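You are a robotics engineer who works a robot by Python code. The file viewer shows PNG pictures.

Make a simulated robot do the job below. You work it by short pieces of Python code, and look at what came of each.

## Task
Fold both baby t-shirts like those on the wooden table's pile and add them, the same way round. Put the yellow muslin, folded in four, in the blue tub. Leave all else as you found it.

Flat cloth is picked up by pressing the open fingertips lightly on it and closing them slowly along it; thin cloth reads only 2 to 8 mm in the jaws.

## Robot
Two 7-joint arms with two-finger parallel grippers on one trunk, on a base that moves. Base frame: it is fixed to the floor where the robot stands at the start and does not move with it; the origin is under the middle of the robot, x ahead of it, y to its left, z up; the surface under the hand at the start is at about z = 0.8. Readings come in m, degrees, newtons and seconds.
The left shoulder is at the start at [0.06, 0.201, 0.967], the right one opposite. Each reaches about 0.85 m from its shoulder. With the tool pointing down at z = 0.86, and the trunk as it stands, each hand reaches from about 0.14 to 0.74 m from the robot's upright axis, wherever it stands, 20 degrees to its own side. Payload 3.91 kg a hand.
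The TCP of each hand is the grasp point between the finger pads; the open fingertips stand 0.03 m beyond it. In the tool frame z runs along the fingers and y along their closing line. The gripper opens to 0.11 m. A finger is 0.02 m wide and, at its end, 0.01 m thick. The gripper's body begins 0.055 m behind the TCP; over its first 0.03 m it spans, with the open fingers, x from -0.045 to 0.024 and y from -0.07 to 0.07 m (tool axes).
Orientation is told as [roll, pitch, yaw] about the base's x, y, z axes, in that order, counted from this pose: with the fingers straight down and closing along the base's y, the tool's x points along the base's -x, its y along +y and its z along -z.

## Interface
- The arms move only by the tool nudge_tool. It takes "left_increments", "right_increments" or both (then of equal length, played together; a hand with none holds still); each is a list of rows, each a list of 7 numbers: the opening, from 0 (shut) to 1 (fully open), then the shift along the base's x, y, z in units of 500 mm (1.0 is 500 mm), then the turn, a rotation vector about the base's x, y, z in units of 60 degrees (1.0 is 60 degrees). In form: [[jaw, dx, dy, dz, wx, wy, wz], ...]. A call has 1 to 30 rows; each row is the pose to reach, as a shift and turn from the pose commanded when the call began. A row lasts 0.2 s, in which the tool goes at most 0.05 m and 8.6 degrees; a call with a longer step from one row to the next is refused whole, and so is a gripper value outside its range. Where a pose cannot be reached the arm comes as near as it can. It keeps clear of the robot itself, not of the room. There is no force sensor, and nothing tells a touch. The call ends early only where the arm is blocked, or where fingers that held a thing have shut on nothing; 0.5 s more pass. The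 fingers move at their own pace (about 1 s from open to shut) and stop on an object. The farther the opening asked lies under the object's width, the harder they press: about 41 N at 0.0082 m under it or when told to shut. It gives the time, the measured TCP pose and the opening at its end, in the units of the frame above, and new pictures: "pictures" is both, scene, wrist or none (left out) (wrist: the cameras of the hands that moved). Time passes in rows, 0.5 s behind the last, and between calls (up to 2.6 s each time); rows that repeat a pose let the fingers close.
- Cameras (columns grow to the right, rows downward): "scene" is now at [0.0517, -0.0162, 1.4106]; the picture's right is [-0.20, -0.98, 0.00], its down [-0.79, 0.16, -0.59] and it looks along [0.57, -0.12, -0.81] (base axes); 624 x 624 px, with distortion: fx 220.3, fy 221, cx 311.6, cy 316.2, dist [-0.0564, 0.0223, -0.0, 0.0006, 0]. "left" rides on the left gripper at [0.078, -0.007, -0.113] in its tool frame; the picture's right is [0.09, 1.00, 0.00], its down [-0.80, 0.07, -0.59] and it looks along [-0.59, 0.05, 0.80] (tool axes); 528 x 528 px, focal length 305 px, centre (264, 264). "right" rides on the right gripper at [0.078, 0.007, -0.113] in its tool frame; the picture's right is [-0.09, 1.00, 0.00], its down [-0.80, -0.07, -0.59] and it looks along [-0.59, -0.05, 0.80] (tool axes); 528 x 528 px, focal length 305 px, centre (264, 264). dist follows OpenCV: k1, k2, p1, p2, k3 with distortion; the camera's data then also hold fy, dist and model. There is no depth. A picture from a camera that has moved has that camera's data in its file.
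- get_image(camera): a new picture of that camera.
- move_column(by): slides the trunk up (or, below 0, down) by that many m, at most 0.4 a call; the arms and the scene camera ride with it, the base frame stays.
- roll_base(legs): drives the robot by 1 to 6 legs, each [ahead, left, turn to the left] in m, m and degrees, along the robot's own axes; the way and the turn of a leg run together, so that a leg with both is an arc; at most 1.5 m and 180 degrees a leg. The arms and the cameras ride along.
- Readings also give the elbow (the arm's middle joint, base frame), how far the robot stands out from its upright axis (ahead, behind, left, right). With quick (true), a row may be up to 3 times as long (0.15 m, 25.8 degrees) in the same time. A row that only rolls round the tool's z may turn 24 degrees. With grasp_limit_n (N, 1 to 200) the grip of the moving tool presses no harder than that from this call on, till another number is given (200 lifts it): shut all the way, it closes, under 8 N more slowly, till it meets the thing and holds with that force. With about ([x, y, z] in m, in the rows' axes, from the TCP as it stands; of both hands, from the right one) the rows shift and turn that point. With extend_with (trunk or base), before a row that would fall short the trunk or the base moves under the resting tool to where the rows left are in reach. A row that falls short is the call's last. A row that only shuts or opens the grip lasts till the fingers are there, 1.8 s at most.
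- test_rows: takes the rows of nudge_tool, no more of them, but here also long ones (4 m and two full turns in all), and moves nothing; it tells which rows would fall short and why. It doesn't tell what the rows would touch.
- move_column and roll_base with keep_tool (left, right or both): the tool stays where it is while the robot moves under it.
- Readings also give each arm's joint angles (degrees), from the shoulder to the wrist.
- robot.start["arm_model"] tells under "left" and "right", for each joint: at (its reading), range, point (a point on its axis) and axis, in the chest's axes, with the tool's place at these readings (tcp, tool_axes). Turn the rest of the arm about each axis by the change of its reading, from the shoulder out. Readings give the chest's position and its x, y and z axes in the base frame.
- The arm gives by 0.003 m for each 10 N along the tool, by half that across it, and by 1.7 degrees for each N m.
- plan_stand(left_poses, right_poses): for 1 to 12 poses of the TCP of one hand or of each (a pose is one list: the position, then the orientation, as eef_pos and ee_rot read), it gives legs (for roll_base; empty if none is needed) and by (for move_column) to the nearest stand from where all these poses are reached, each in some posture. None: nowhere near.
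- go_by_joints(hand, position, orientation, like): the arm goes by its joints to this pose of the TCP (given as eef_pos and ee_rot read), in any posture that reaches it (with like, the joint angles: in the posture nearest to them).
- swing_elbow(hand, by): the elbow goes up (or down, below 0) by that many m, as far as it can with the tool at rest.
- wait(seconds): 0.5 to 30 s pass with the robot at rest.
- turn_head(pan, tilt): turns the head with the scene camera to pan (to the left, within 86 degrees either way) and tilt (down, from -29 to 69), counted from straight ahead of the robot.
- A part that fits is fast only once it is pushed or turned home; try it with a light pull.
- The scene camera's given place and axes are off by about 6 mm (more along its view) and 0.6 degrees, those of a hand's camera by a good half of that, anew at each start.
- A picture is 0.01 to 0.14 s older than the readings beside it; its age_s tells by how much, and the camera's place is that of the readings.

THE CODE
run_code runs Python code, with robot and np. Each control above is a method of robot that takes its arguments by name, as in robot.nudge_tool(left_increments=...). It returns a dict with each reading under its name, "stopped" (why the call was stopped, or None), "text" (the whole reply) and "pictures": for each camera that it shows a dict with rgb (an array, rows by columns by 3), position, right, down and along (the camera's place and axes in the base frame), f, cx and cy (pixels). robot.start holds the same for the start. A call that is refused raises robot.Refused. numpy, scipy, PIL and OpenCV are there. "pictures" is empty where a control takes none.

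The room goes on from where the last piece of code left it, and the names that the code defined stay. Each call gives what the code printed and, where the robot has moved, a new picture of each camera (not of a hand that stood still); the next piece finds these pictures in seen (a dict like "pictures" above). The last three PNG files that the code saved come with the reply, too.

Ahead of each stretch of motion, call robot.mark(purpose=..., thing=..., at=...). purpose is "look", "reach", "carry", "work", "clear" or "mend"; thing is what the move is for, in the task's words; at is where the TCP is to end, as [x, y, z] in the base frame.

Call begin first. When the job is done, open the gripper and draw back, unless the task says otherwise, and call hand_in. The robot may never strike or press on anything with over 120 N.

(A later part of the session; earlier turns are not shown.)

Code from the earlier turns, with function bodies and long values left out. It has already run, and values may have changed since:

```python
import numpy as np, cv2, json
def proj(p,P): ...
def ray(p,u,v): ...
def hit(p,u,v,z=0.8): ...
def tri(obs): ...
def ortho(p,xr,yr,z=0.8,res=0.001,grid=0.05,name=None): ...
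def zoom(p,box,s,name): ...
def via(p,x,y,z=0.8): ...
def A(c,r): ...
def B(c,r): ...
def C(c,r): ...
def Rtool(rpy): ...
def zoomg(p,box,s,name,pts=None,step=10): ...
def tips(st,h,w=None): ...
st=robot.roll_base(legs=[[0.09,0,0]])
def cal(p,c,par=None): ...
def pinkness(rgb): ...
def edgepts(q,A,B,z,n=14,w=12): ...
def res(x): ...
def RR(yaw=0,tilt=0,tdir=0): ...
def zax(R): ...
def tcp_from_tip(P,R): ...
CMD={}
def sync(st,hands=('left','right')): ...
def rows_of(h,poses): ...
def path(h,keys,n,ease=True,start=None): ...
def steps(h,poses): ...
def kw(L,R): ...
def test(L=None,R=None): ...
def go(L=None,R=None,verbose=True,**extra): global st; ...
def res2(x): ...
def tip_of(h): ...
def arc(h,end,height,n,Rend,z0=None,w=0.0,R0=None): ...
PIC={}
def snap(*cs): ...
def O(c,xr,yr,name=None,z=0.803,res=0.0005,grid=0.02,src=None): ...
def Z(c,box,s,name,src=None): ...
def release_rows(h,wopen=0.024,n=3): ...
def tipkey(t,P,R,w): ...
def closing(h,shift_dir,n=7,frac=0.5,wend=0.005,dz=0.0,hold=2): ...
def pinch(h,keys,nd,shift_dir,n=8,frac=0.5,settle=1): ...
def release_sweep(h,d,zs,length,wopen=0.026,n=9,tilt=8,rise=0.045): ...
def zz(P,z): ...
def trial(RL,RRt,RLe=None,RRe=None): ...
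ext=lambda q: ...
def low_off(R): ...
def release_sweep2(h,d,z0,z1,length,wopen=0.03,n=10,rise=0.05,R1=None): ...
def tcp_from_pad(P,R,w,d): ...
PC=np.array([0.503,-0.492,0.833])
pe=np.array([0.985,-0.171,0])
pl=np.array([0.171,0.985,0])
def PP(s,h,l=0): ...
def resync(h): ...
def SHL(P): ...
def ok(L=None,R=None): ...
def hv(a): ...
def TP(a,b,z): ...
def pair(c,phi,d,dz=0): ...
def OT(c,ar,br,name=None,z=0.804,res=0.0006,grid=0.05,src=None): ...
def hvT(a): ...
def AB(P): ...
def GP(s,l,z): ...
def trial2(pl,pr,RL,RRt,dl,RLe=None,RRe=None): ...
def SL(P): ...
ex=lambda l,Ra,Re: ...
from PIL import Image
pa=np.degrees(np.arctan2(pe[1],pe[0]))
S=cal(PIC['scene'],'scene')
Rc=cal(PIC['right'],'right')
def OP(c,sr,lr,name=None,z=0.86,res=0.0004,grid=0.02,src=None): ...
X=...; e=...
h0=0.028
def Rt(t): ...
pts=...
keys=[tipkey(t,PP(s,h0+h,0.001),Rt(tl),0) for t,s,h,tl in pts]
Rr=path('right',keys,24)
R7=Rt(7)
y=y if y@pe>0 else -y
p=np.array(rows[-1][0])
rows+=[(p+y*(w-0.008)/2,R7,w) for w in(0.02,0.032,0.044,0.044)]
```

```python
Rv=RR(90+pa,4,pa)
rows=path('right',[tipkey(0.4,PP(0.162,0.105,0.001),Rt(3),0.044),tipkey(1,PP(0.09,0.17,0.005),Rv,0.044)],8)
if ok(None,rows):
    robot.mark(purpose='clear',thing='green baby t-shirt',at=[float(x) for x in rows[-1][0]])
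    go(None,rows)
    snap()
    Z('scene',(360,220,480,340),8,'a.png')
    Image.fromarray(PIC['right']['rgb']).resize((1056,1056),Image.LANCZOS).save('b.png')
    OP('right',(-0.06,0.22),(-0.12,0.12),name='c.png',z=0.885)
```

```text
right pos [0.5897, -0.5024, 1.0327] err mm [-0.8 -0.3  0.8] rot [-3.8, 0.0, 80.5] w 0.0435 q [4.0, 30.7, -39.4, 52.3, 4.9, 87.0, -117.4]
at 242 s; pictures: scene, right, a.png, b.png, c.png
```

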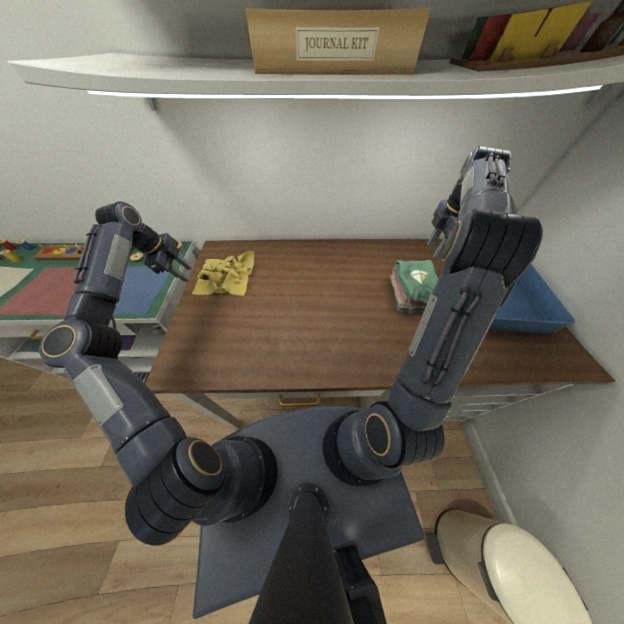

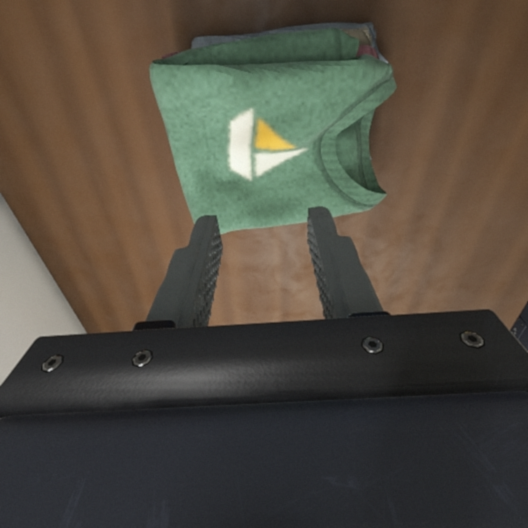

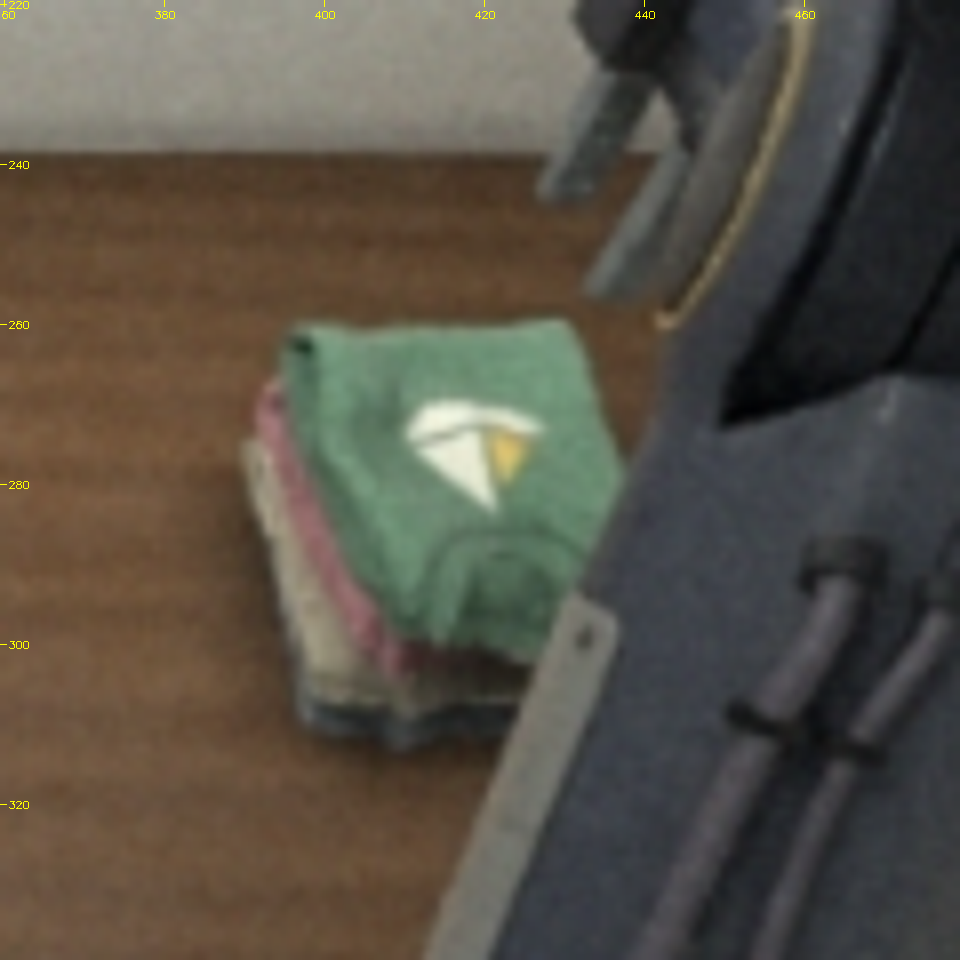

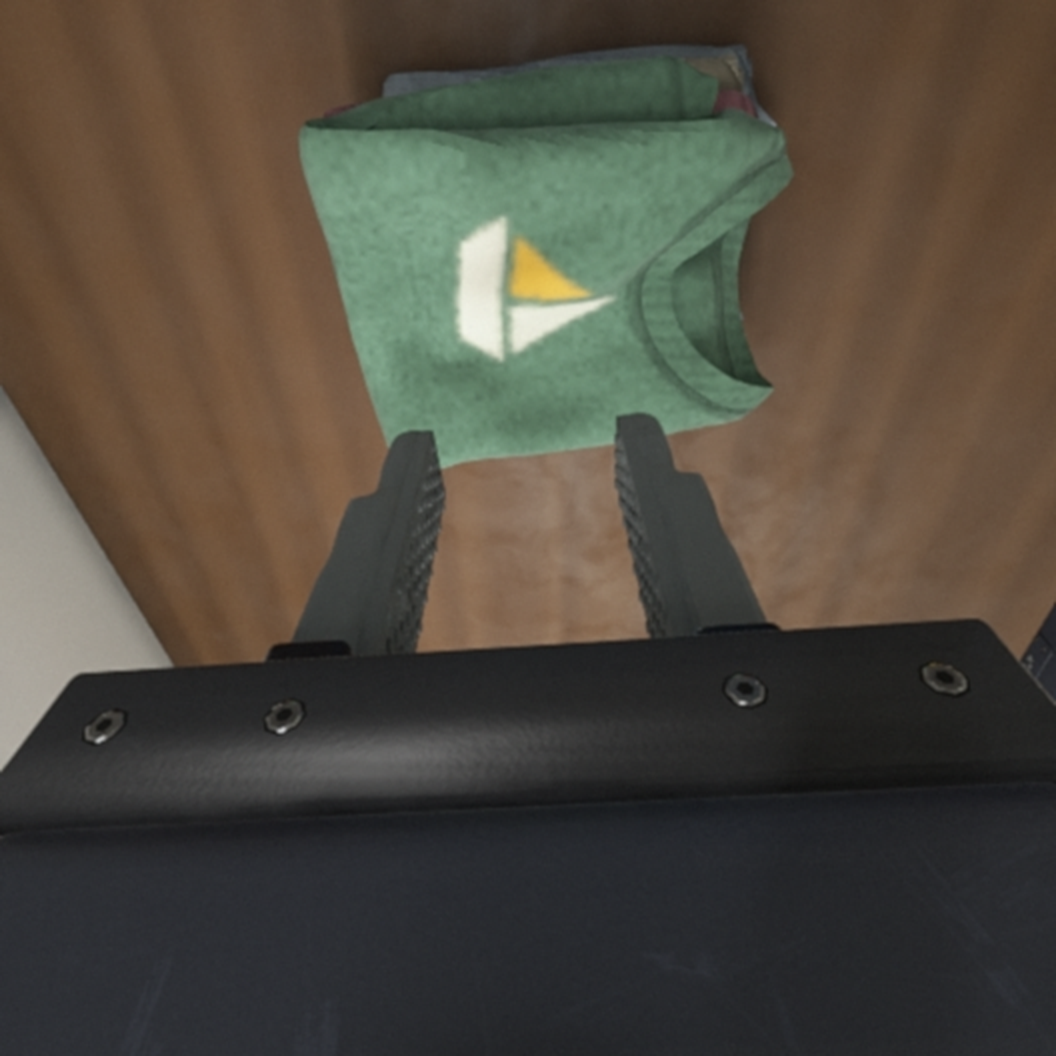

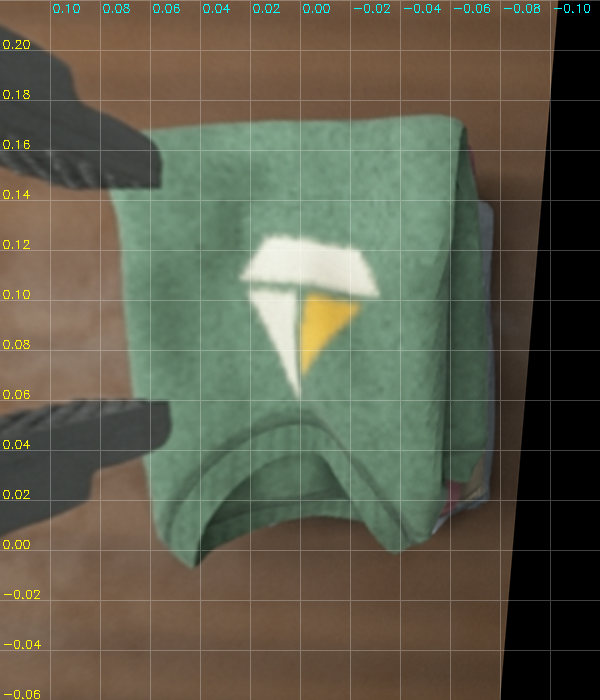

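```python
O('left',(0.66,1.02),(0.0,0.38),name='a.png',z=0.804,res=0.0004,grid=0.02)
Z('left',(220,50,528,290),3.4,'b.png')
O('scene',(0.66,1.02),(0.0,0.38),name='c.png',z=0.804,res=0.0004,grid=0.02)
MUS0={k:PIC[k] for k in PIC}
```

```text
at 242 s; pictures: a.png, b.png, c.png
```

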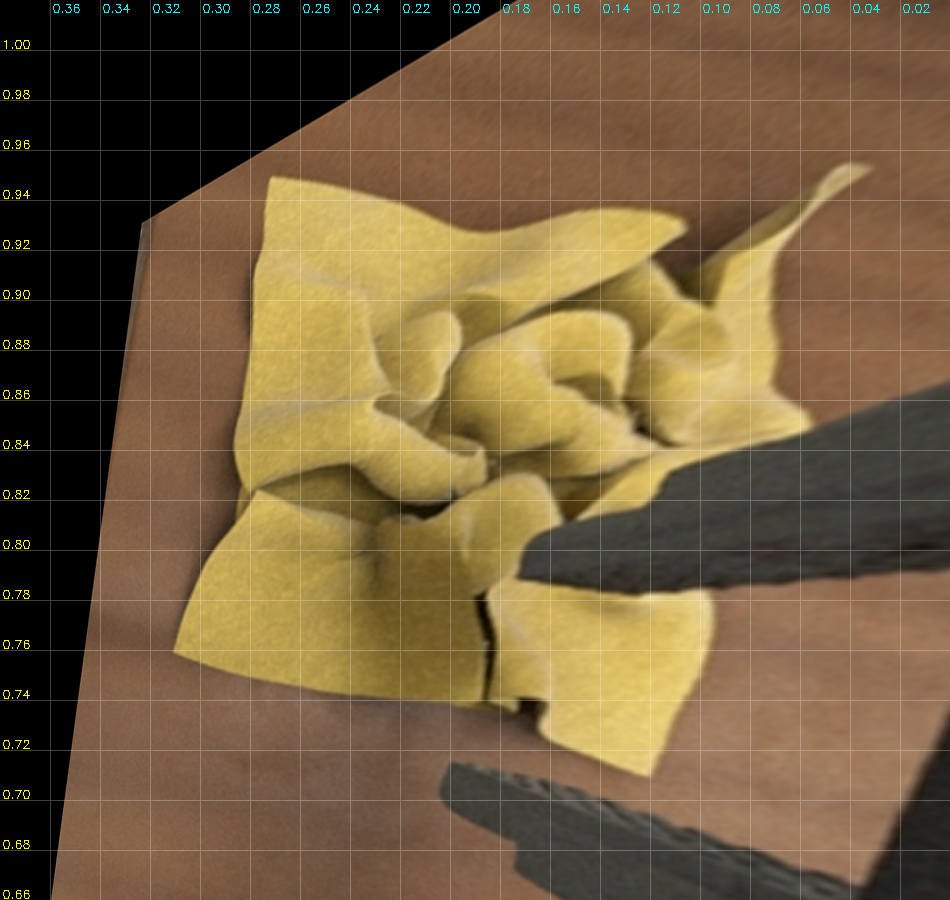

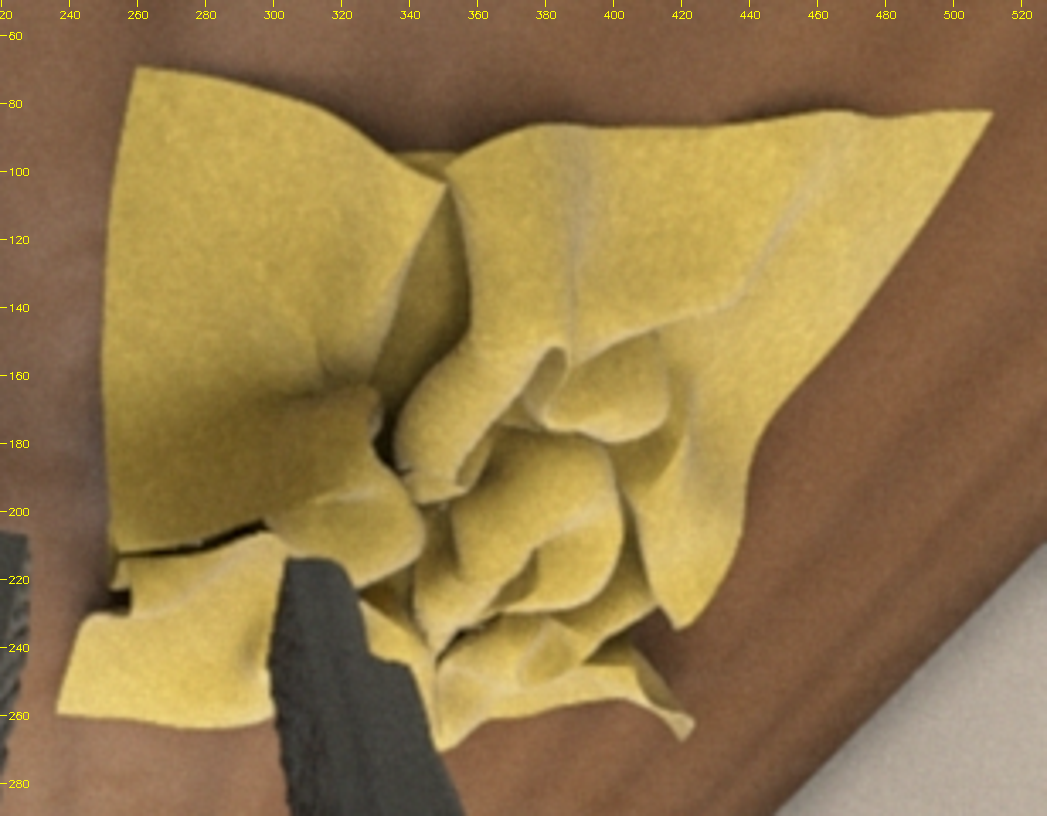

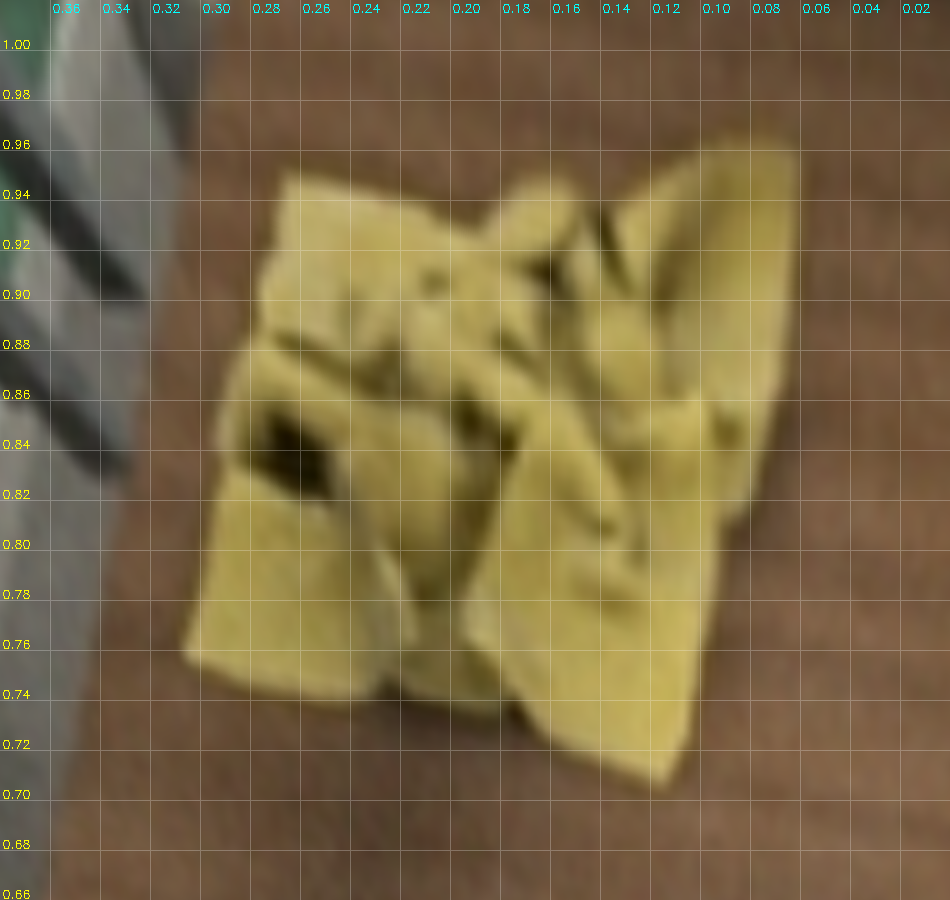

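```python
w=0.035
CL=np.array([0.759,0.309,0]); CR=np.array([0.709,0.119,0])
RmL=RR(-104); RmR=RR(69,15,69)
nL,nR=hv(-14),hv(-21)
tL=zz(CL+hv(-104)*0.019+nL*(0.004+w/2),0.8003)
tR=zz(CR+hv(69)*0.023+nR*(0.004+w/2),0.8003+low_off(RmR))
nd=24
Rr=pinch('right',[tipkey(0.35,np.array([0.63,-0.27,1.0]),RR(77,8,40),0.04),tipkey(0.8,tR+[-0.008,-0.018,0.05],RmR,w),tipkey(0.93,tR+[0,0,0.008],RmR,w),tipkey(1,tR,RmR,w)],nd,nR,n=8)
Ld=pinch('left',[tipkey(0.6,tL+[0,0,0.035],RmL,w),tipkey(0.85,tL+[0,0,0.007],RmL,w),tipkey(1,tL,RmL,w)],10,nL,n=8)
c=CMD['left']; Lr=[(c['p'],c['R'],c['w'])]*(len(Rr)-len(Ld))+Ld
print(len(Rr))
```

```text
35
at 242 s; pictures: none, as the robot has not moved
```

```python
RA=path('right',[tipkey(0.45,np.array([0.63,-0.27,0.995]),RR(77,8,40),0.04),tipkey(1,tR+[-0.002,-0.005,0.028],RmR,w)],19)
Ld=path('left',[tipkey(1,tL+[0,0,0.028],RmL,w)],8)
c=CMD['left']; LA=[(c['p'],c['R'],c['w'])]*(len(RA)-len(Ld))+Ld
if ok(LA,RA):
    robot.mark(purpose='reach',thing='yellow muslin (two near corners)',at=[float(x) for x in tcp_from_tip(tR,RmR)])
    go(LA,RA)
    snap()
    O('right',(0.66,0.84),(0.04,0.22),name='a.png',z=0.803,res=0.00025,grid=0.02)
    O('left',(0.70,0.88),(0.20,0.38),name='b.png',z=0.803,res=0.00025,grid=0.02)
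    print(tL,tR)
```

```text
left pos [0.7746, 0.2858, 0.8581] err mm [-0.7  0.4  0.8] rot [0.0, -0.3, -103.9] w 0.0352 q [16.8, 74.7, 72.8, 26.7, -87.8, 98.6, -97.6]
right pos [0.7317, 0.1211, 0.8595] err mm [-0.9  0.3  0.6] rot [0.0, -14.8, 69.2] w 0.0346 q [-33.8, 77.7, -26.9, 30.0, 19.3, 72.7, -47.8]
[0.7753 0.2854 0.8003] [0.7373 0.1328 0.8029]
at 247 s; pictures: scene, right, left, a.png, b.png
```

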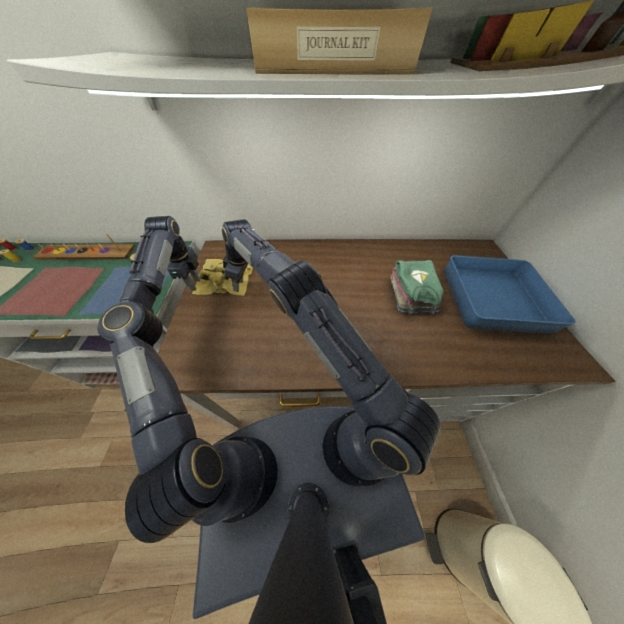

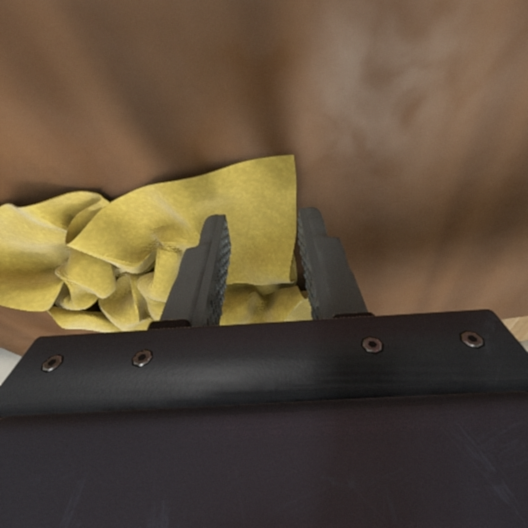

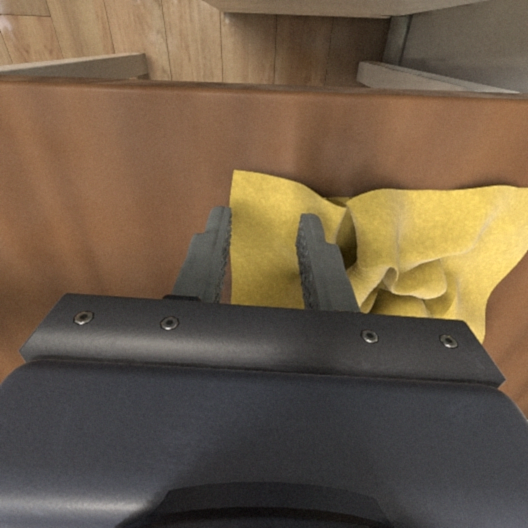

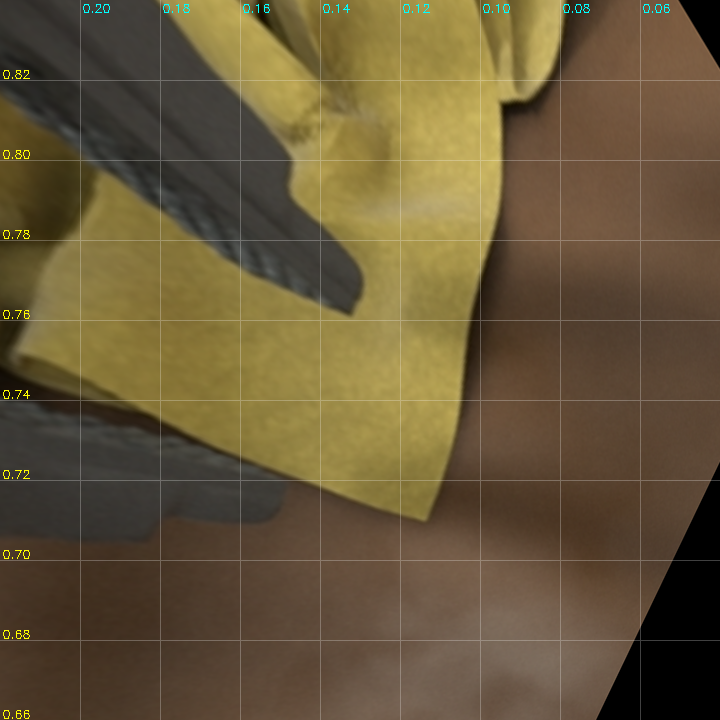

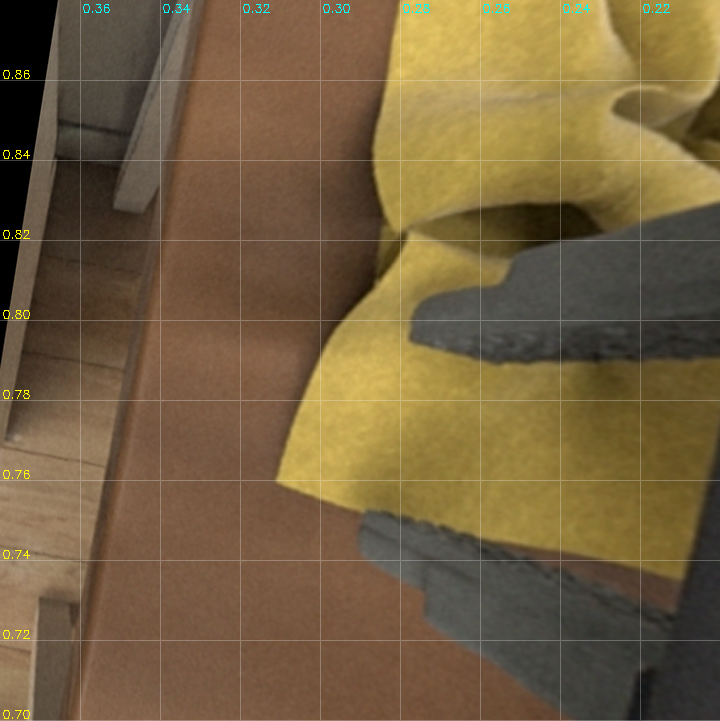

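```python
tL2=tL+[0.0005,0.002,0]; tR2=tR+[-0.0005,-0.004,0]
Lr=pinch('left',[tipkey(1,tL2,RmL,w)],4,nL,n=8)
Rr=pinch('right',[tipkey(1,tR2,RmR,w)],4,nR,n=8)
if ok(Lr,Rr):
    robot.mark(purpose='reach',thing='yellow muslin (two near corners)',at=[float(x) for x in Rr[-1][0]])
    go(Lr,Rr)
    snap()
    Z('right',(140,100,400,330),4,'a.png'); Z('left',(140,100,400,330),4,'b.png')
```

```text
left pos [0.7906, 0.284, 0.8317] err mm [0.3 0.3 2.4] rot [-0.2, 0.0, -103.9] w 0.0017 q [11.2, 79.5, 73.0, 13.9, -91.3, 96.6, -104.0]
right pos [0.7472, 0.1161, 0.8331] err mm [-0.9 -0.3  2.2] rot [0.2, -14.9, 69.2] w 0.0 q [-30.4, 82.9, -26.2, 23.0, 19.1, 73.8, -48.1]
at 251 s; pictures: scene, right, left, a.png, b.png
```

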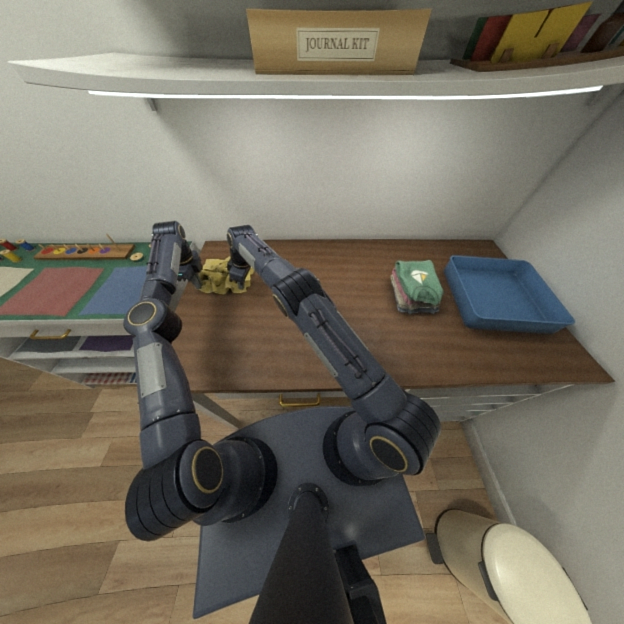

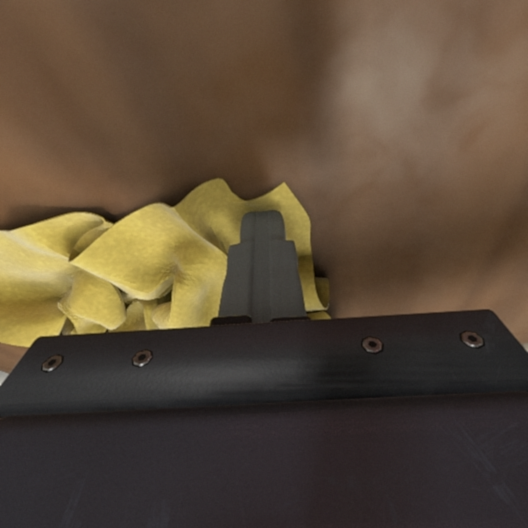

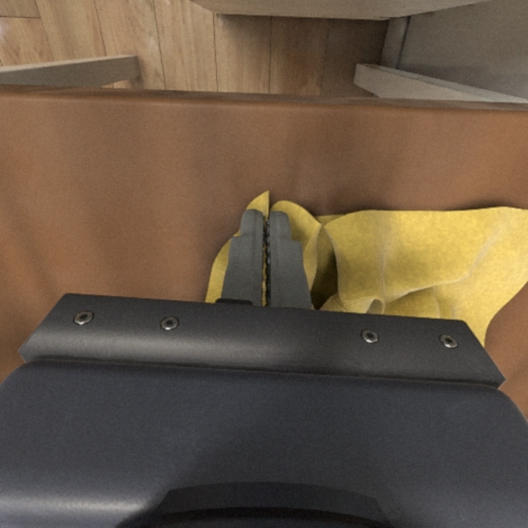

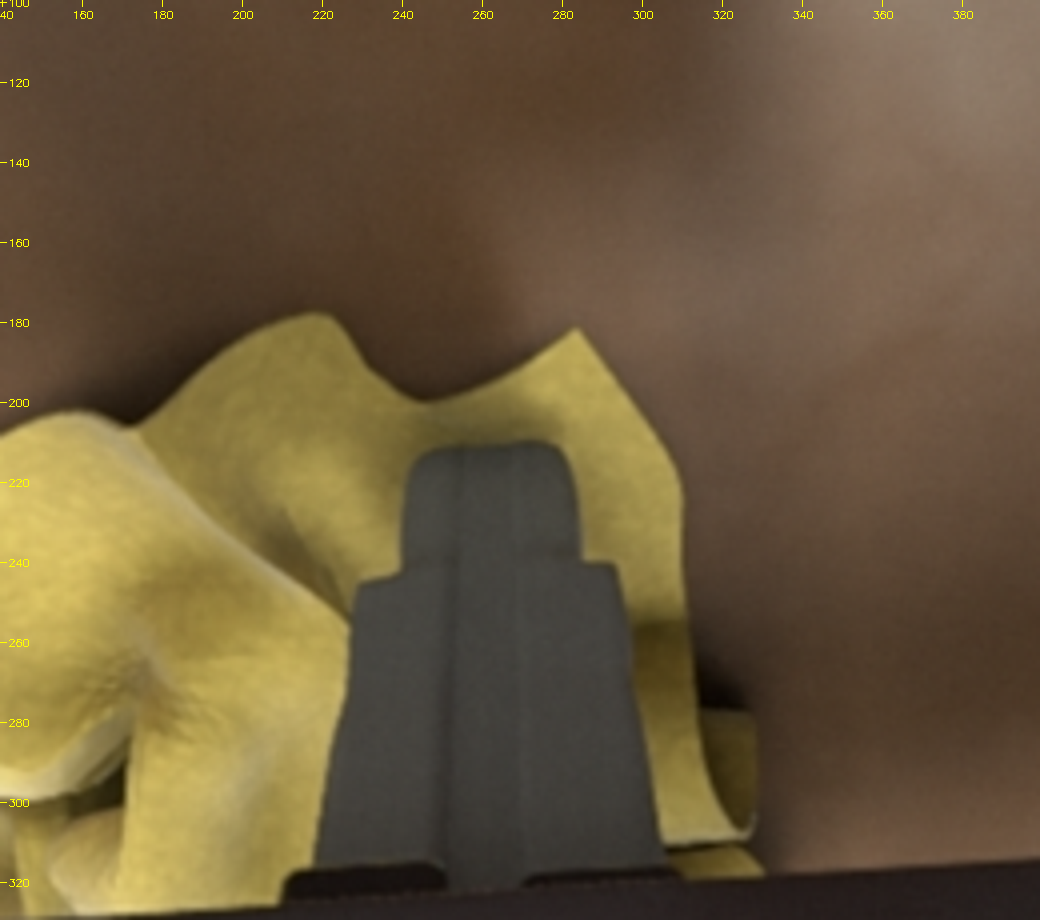

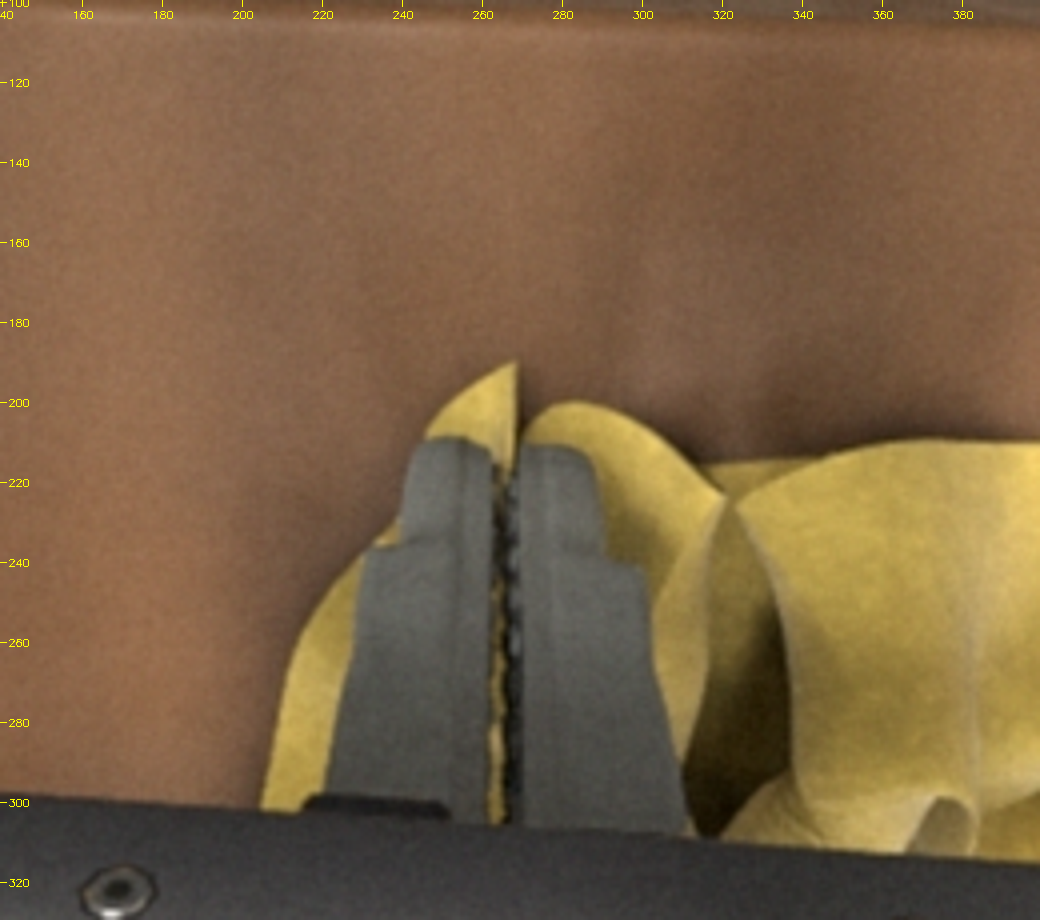

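```python
t0=tip_of('right')
Rr=path('right',[tipkey(0.4,t0+[0,0,0.016],RmR,0.012),tipkey(1,t0+[0,0,0.028]+hv(69)*0.004,RmR,0.042)],5)
if ok(None,Rr):
    robot.mark(purpose='mend',thing='yellow muslin (near right corner)',at=[float(x) for x in Rr[-1][0]])
    go(None,Rr)
    snap()
    O('right',(0.68,0.86),(0.04,0.22),name='a.png',z=0.803,res=0.00025,grid=0.02)
    Z('right',(100,100,400,330),3.5,'b.png')
```

```text
right pos [0.7488, 0.1201, 0.8599] err mm [-0.8 -0.   1. ] rot [0.0, -15.1, 69.2] w 0.042 q [-30.3, 82.9, -26.1, 17.7, 18.7, 78.4, -46.5]
at 252 s; pictures: scene, right, a.png, b.png
```

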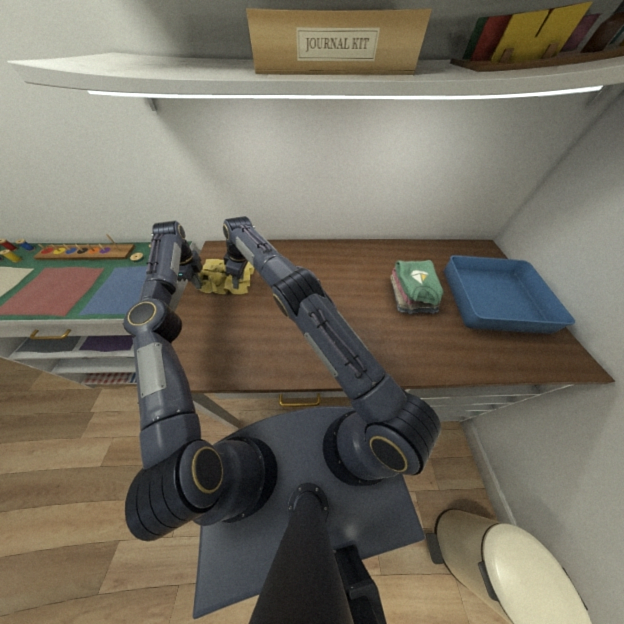

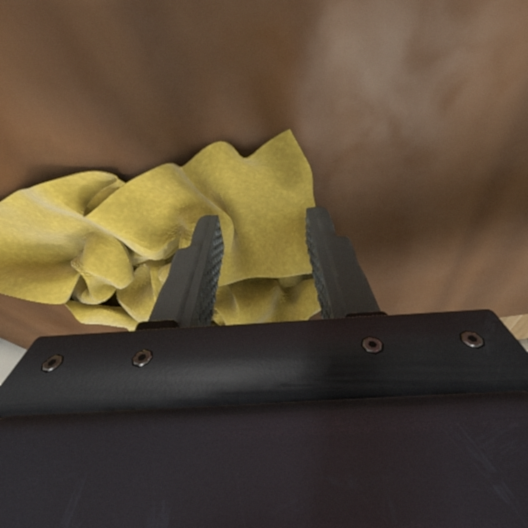

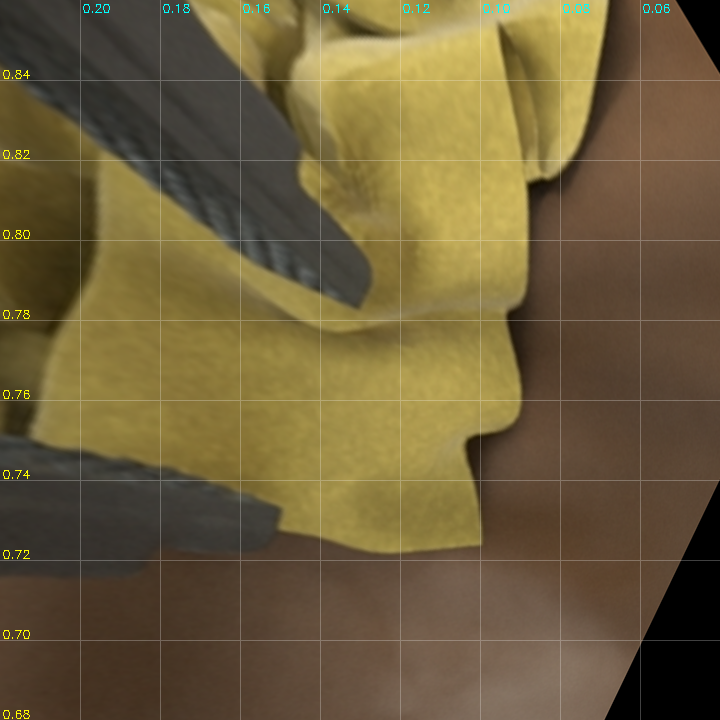

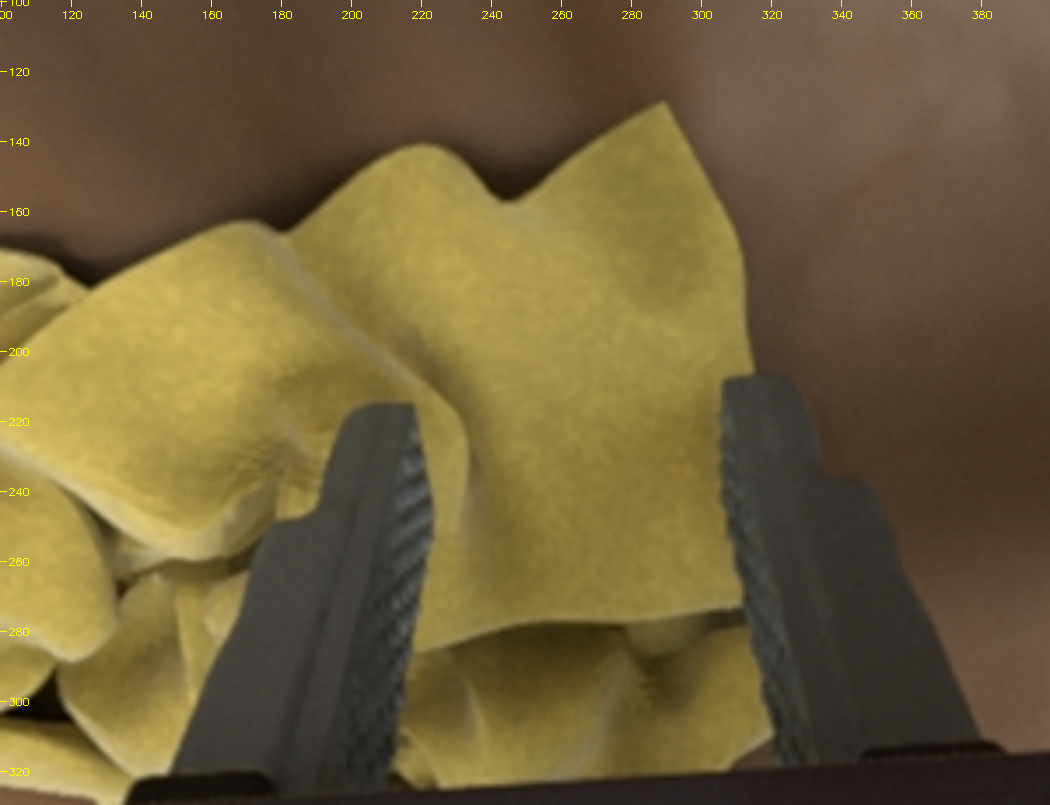

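```python
RmR2=RR(75,17,75); w=0.044
tR3=np.array([0.7495,0.1195,0.7997+low_off(RmR2)])
Rr=pinch('right',[tipkey(0.55,tR3+[0,0,0.012],RmR2,w),tipkey(1,tR3,RmR2,w)],5,hv(-15),n=9,frac=0.0)
if ok(None,Rr):
    robot.mark(purpose='mend',thing='yellow muslin (near right corner)',at=[float(x) for x in Rr[-1][0]])
    go(None,Rr)
    snap()
    Z('right',(140,100,400,330),4,'a.png')
```

```text
right pos [0.747, 0.1115, 0.8329] err mm [-0.3  0.2  2.5] rot [-0.1, -17.2, 75.4] w 0.0021 q [-29.3, 81.2, -23.6, 25.9, 19.4, 72.0, -56.1]
at 258 s; pictures: scene, right, a.png
```

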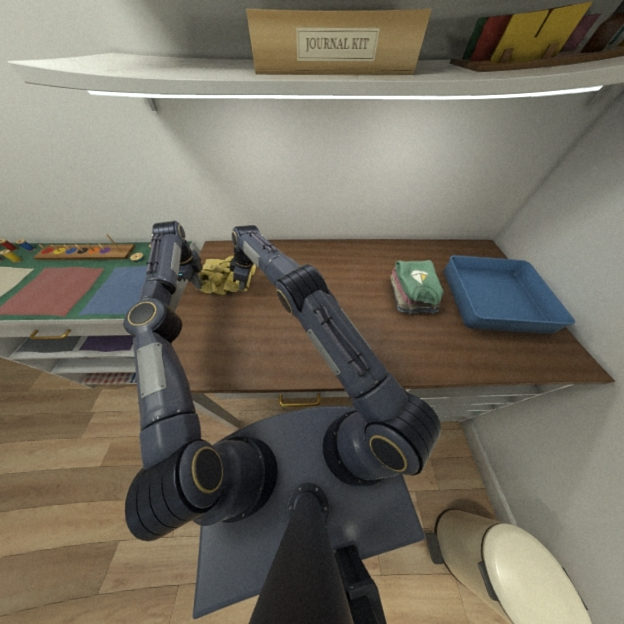

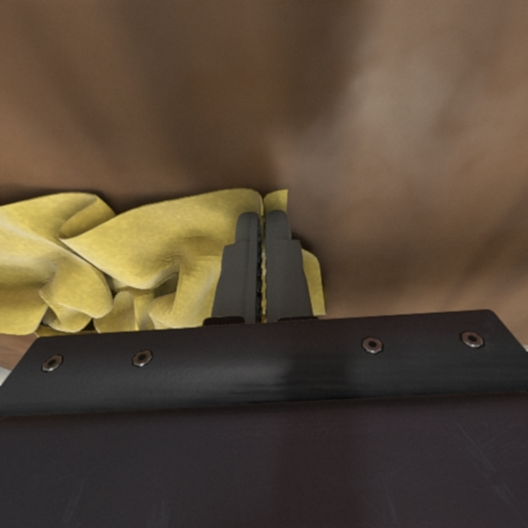

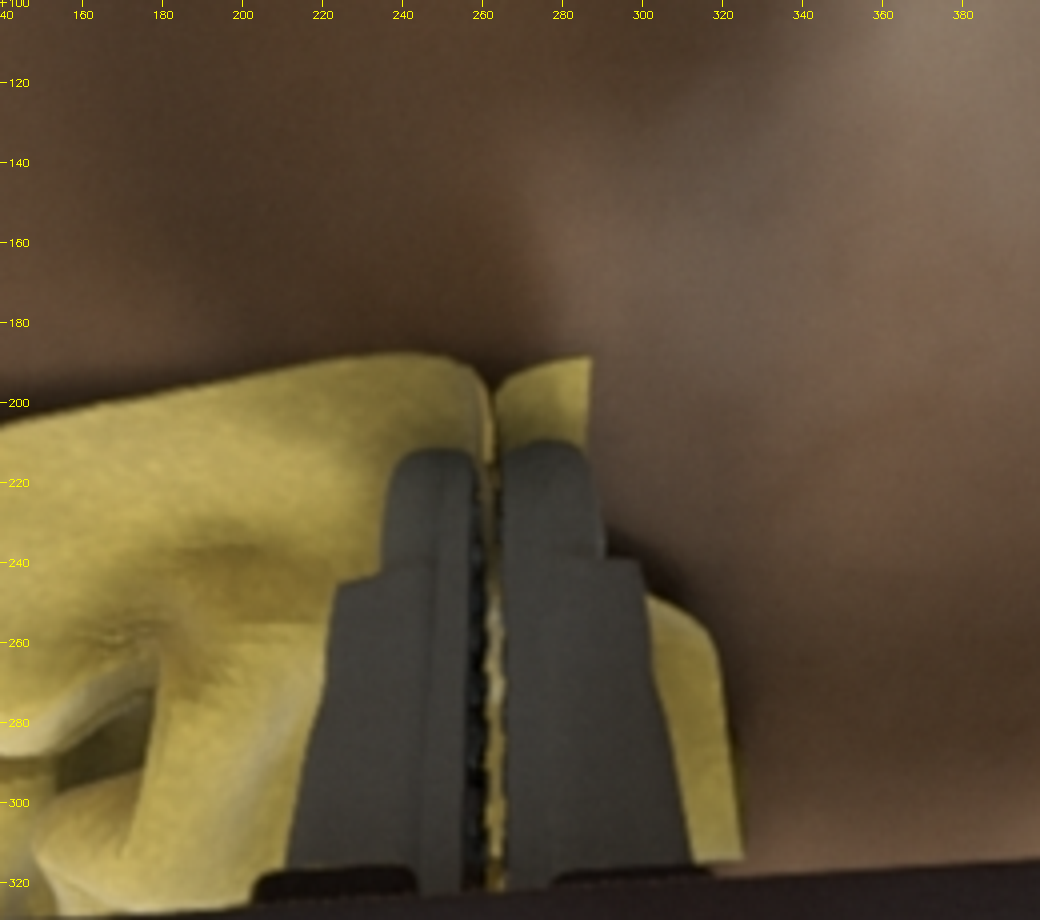

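```python
def two(c,phi,d,tilt,dz=0):
    a,b=pair(c,phi,d,dz); T=RR(0,tilt,phi-90)
    return (a,T*RR(phi-180)),(b,T*RR(phi,17,phi))
def twokeys(ks):
    KL=[];KR=[]
    for t,c,phi,d,tilt in ks:
        (a,Ra),(b,Rb)=two(np.array(c,float),phi,d,tilt)
        KL.append(tipkey(t,a,Ra,0)); KR.append(tipkey(t,b,Rb,0))
    return KL,KR
print(tip_of('left'),tip_of('right'))
KL,KR=twokeys([(0.22,(0.745,0.185,0.885),75,0.19,10),(0.6,(0.63,0.11,1.06),70,0.225,30),(1,(0.48,0.03,1.135),65,0.24,42)])
Lr=path('left',KL,20); Rr=path('right',KR,20)
if ok(Lr,Rr):
    robot.mark(purpose='work',thing='yellow muslin (lift and spread)',at=[float(x) for x in Rr[-1][0]])
    go(Lr,Rr)
    snap()
    Z('scene',(160,160,440,400),3.8,'a.png')
```

```text
[0.7903 0.2837 0.8003] [0.7495 0.1195 0.8026]
left pos [0.5129, 0.1467, 1.1575] err mm [-0.2 -0.3  0.9] rot [41.9, 0.0, -115.2] w 0.0017 q [51.0, 41.6, 123.9, 100.4, -69.4, 89.4, -54.0]
right pos [0.4074, -0.0783, 1.1564] err mm [-1.5  0.3  0.8] rot [-43.1, -12.2, 76.9] w 0.0021 q [-108.9, -11.1, -37.7, 109.7, -55.1, 84.6, -0.1]
at 263 s; pictures: scene, right, left, a.png
```

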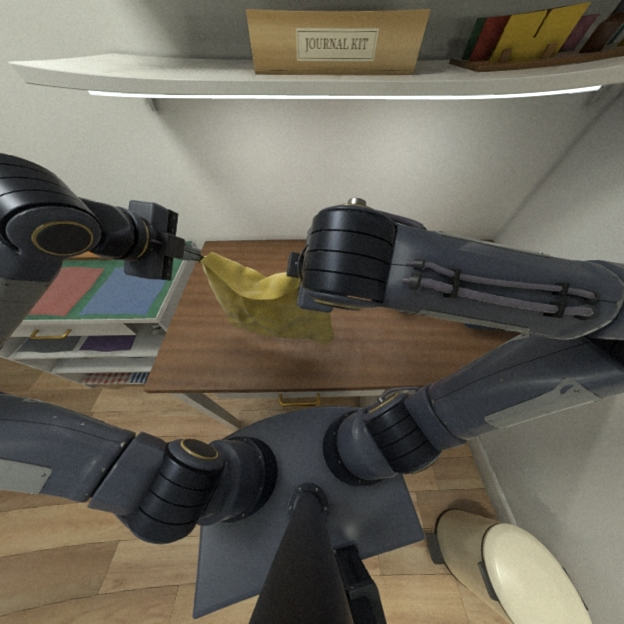

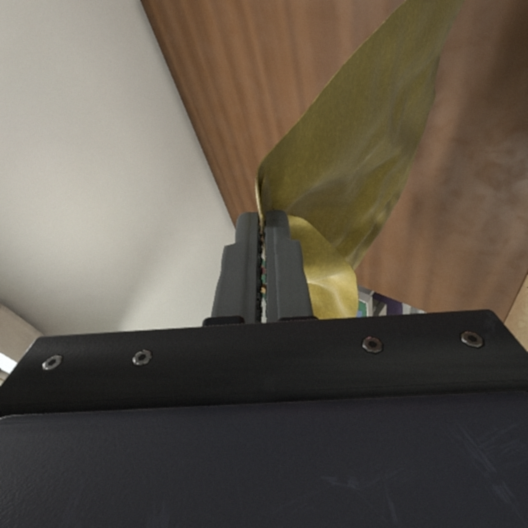

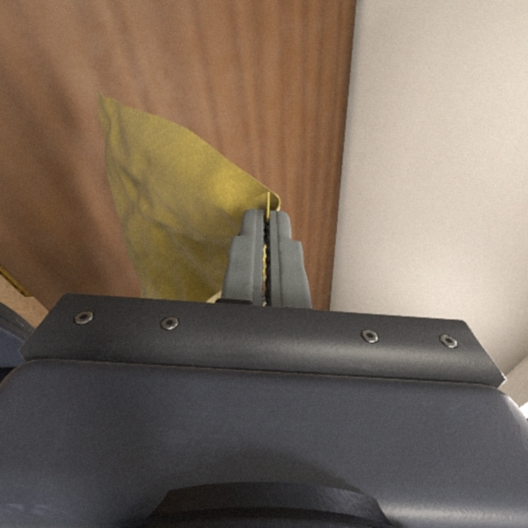

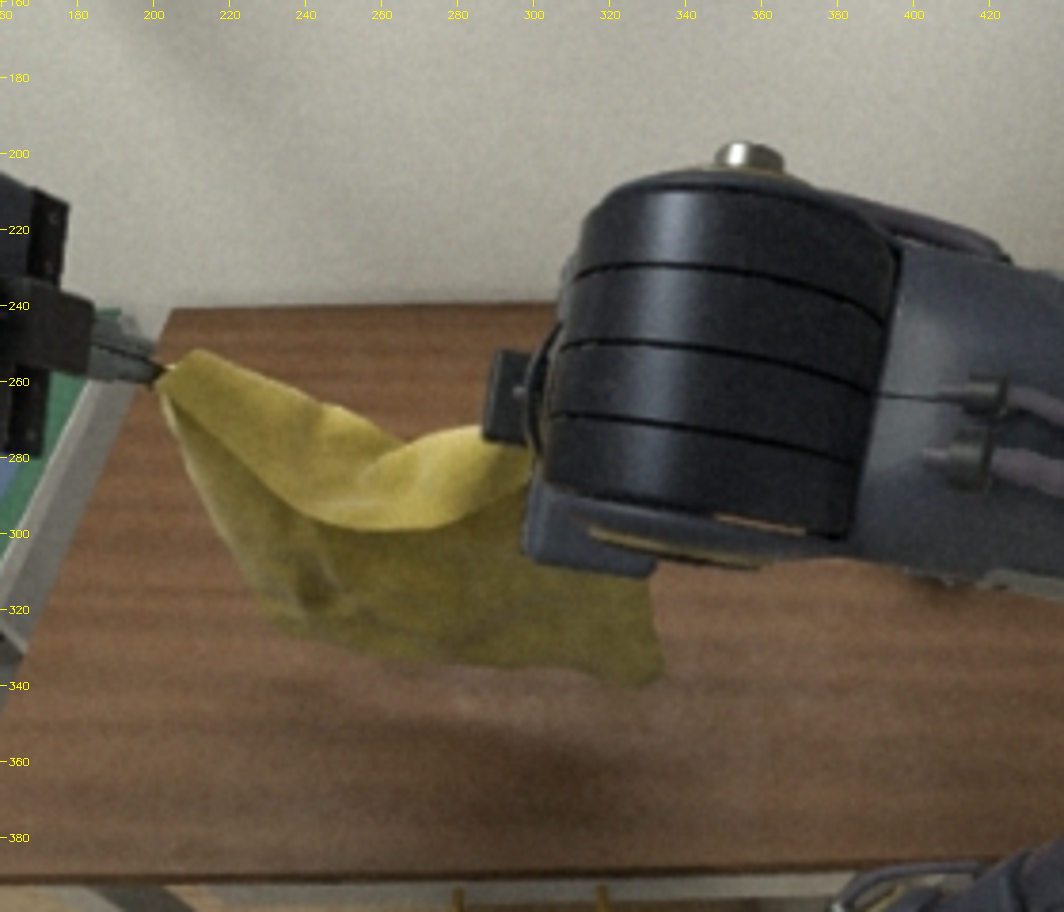

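```python
snap()
Z('scene',(190,240,350,360),6.5,'a.png')
Z('left',(60,60,320,320),4,'b.png')
Z('right',(220,0,500,330),3.2,'c.png')
print(tip_of('left'),tip_of('right'))
```

```text
[0.5307 0.1388 1.135 ] [ 0.4293 -0.0788  1.135 ]
at 265 s; pictures: a.png, b.png, c.png
```

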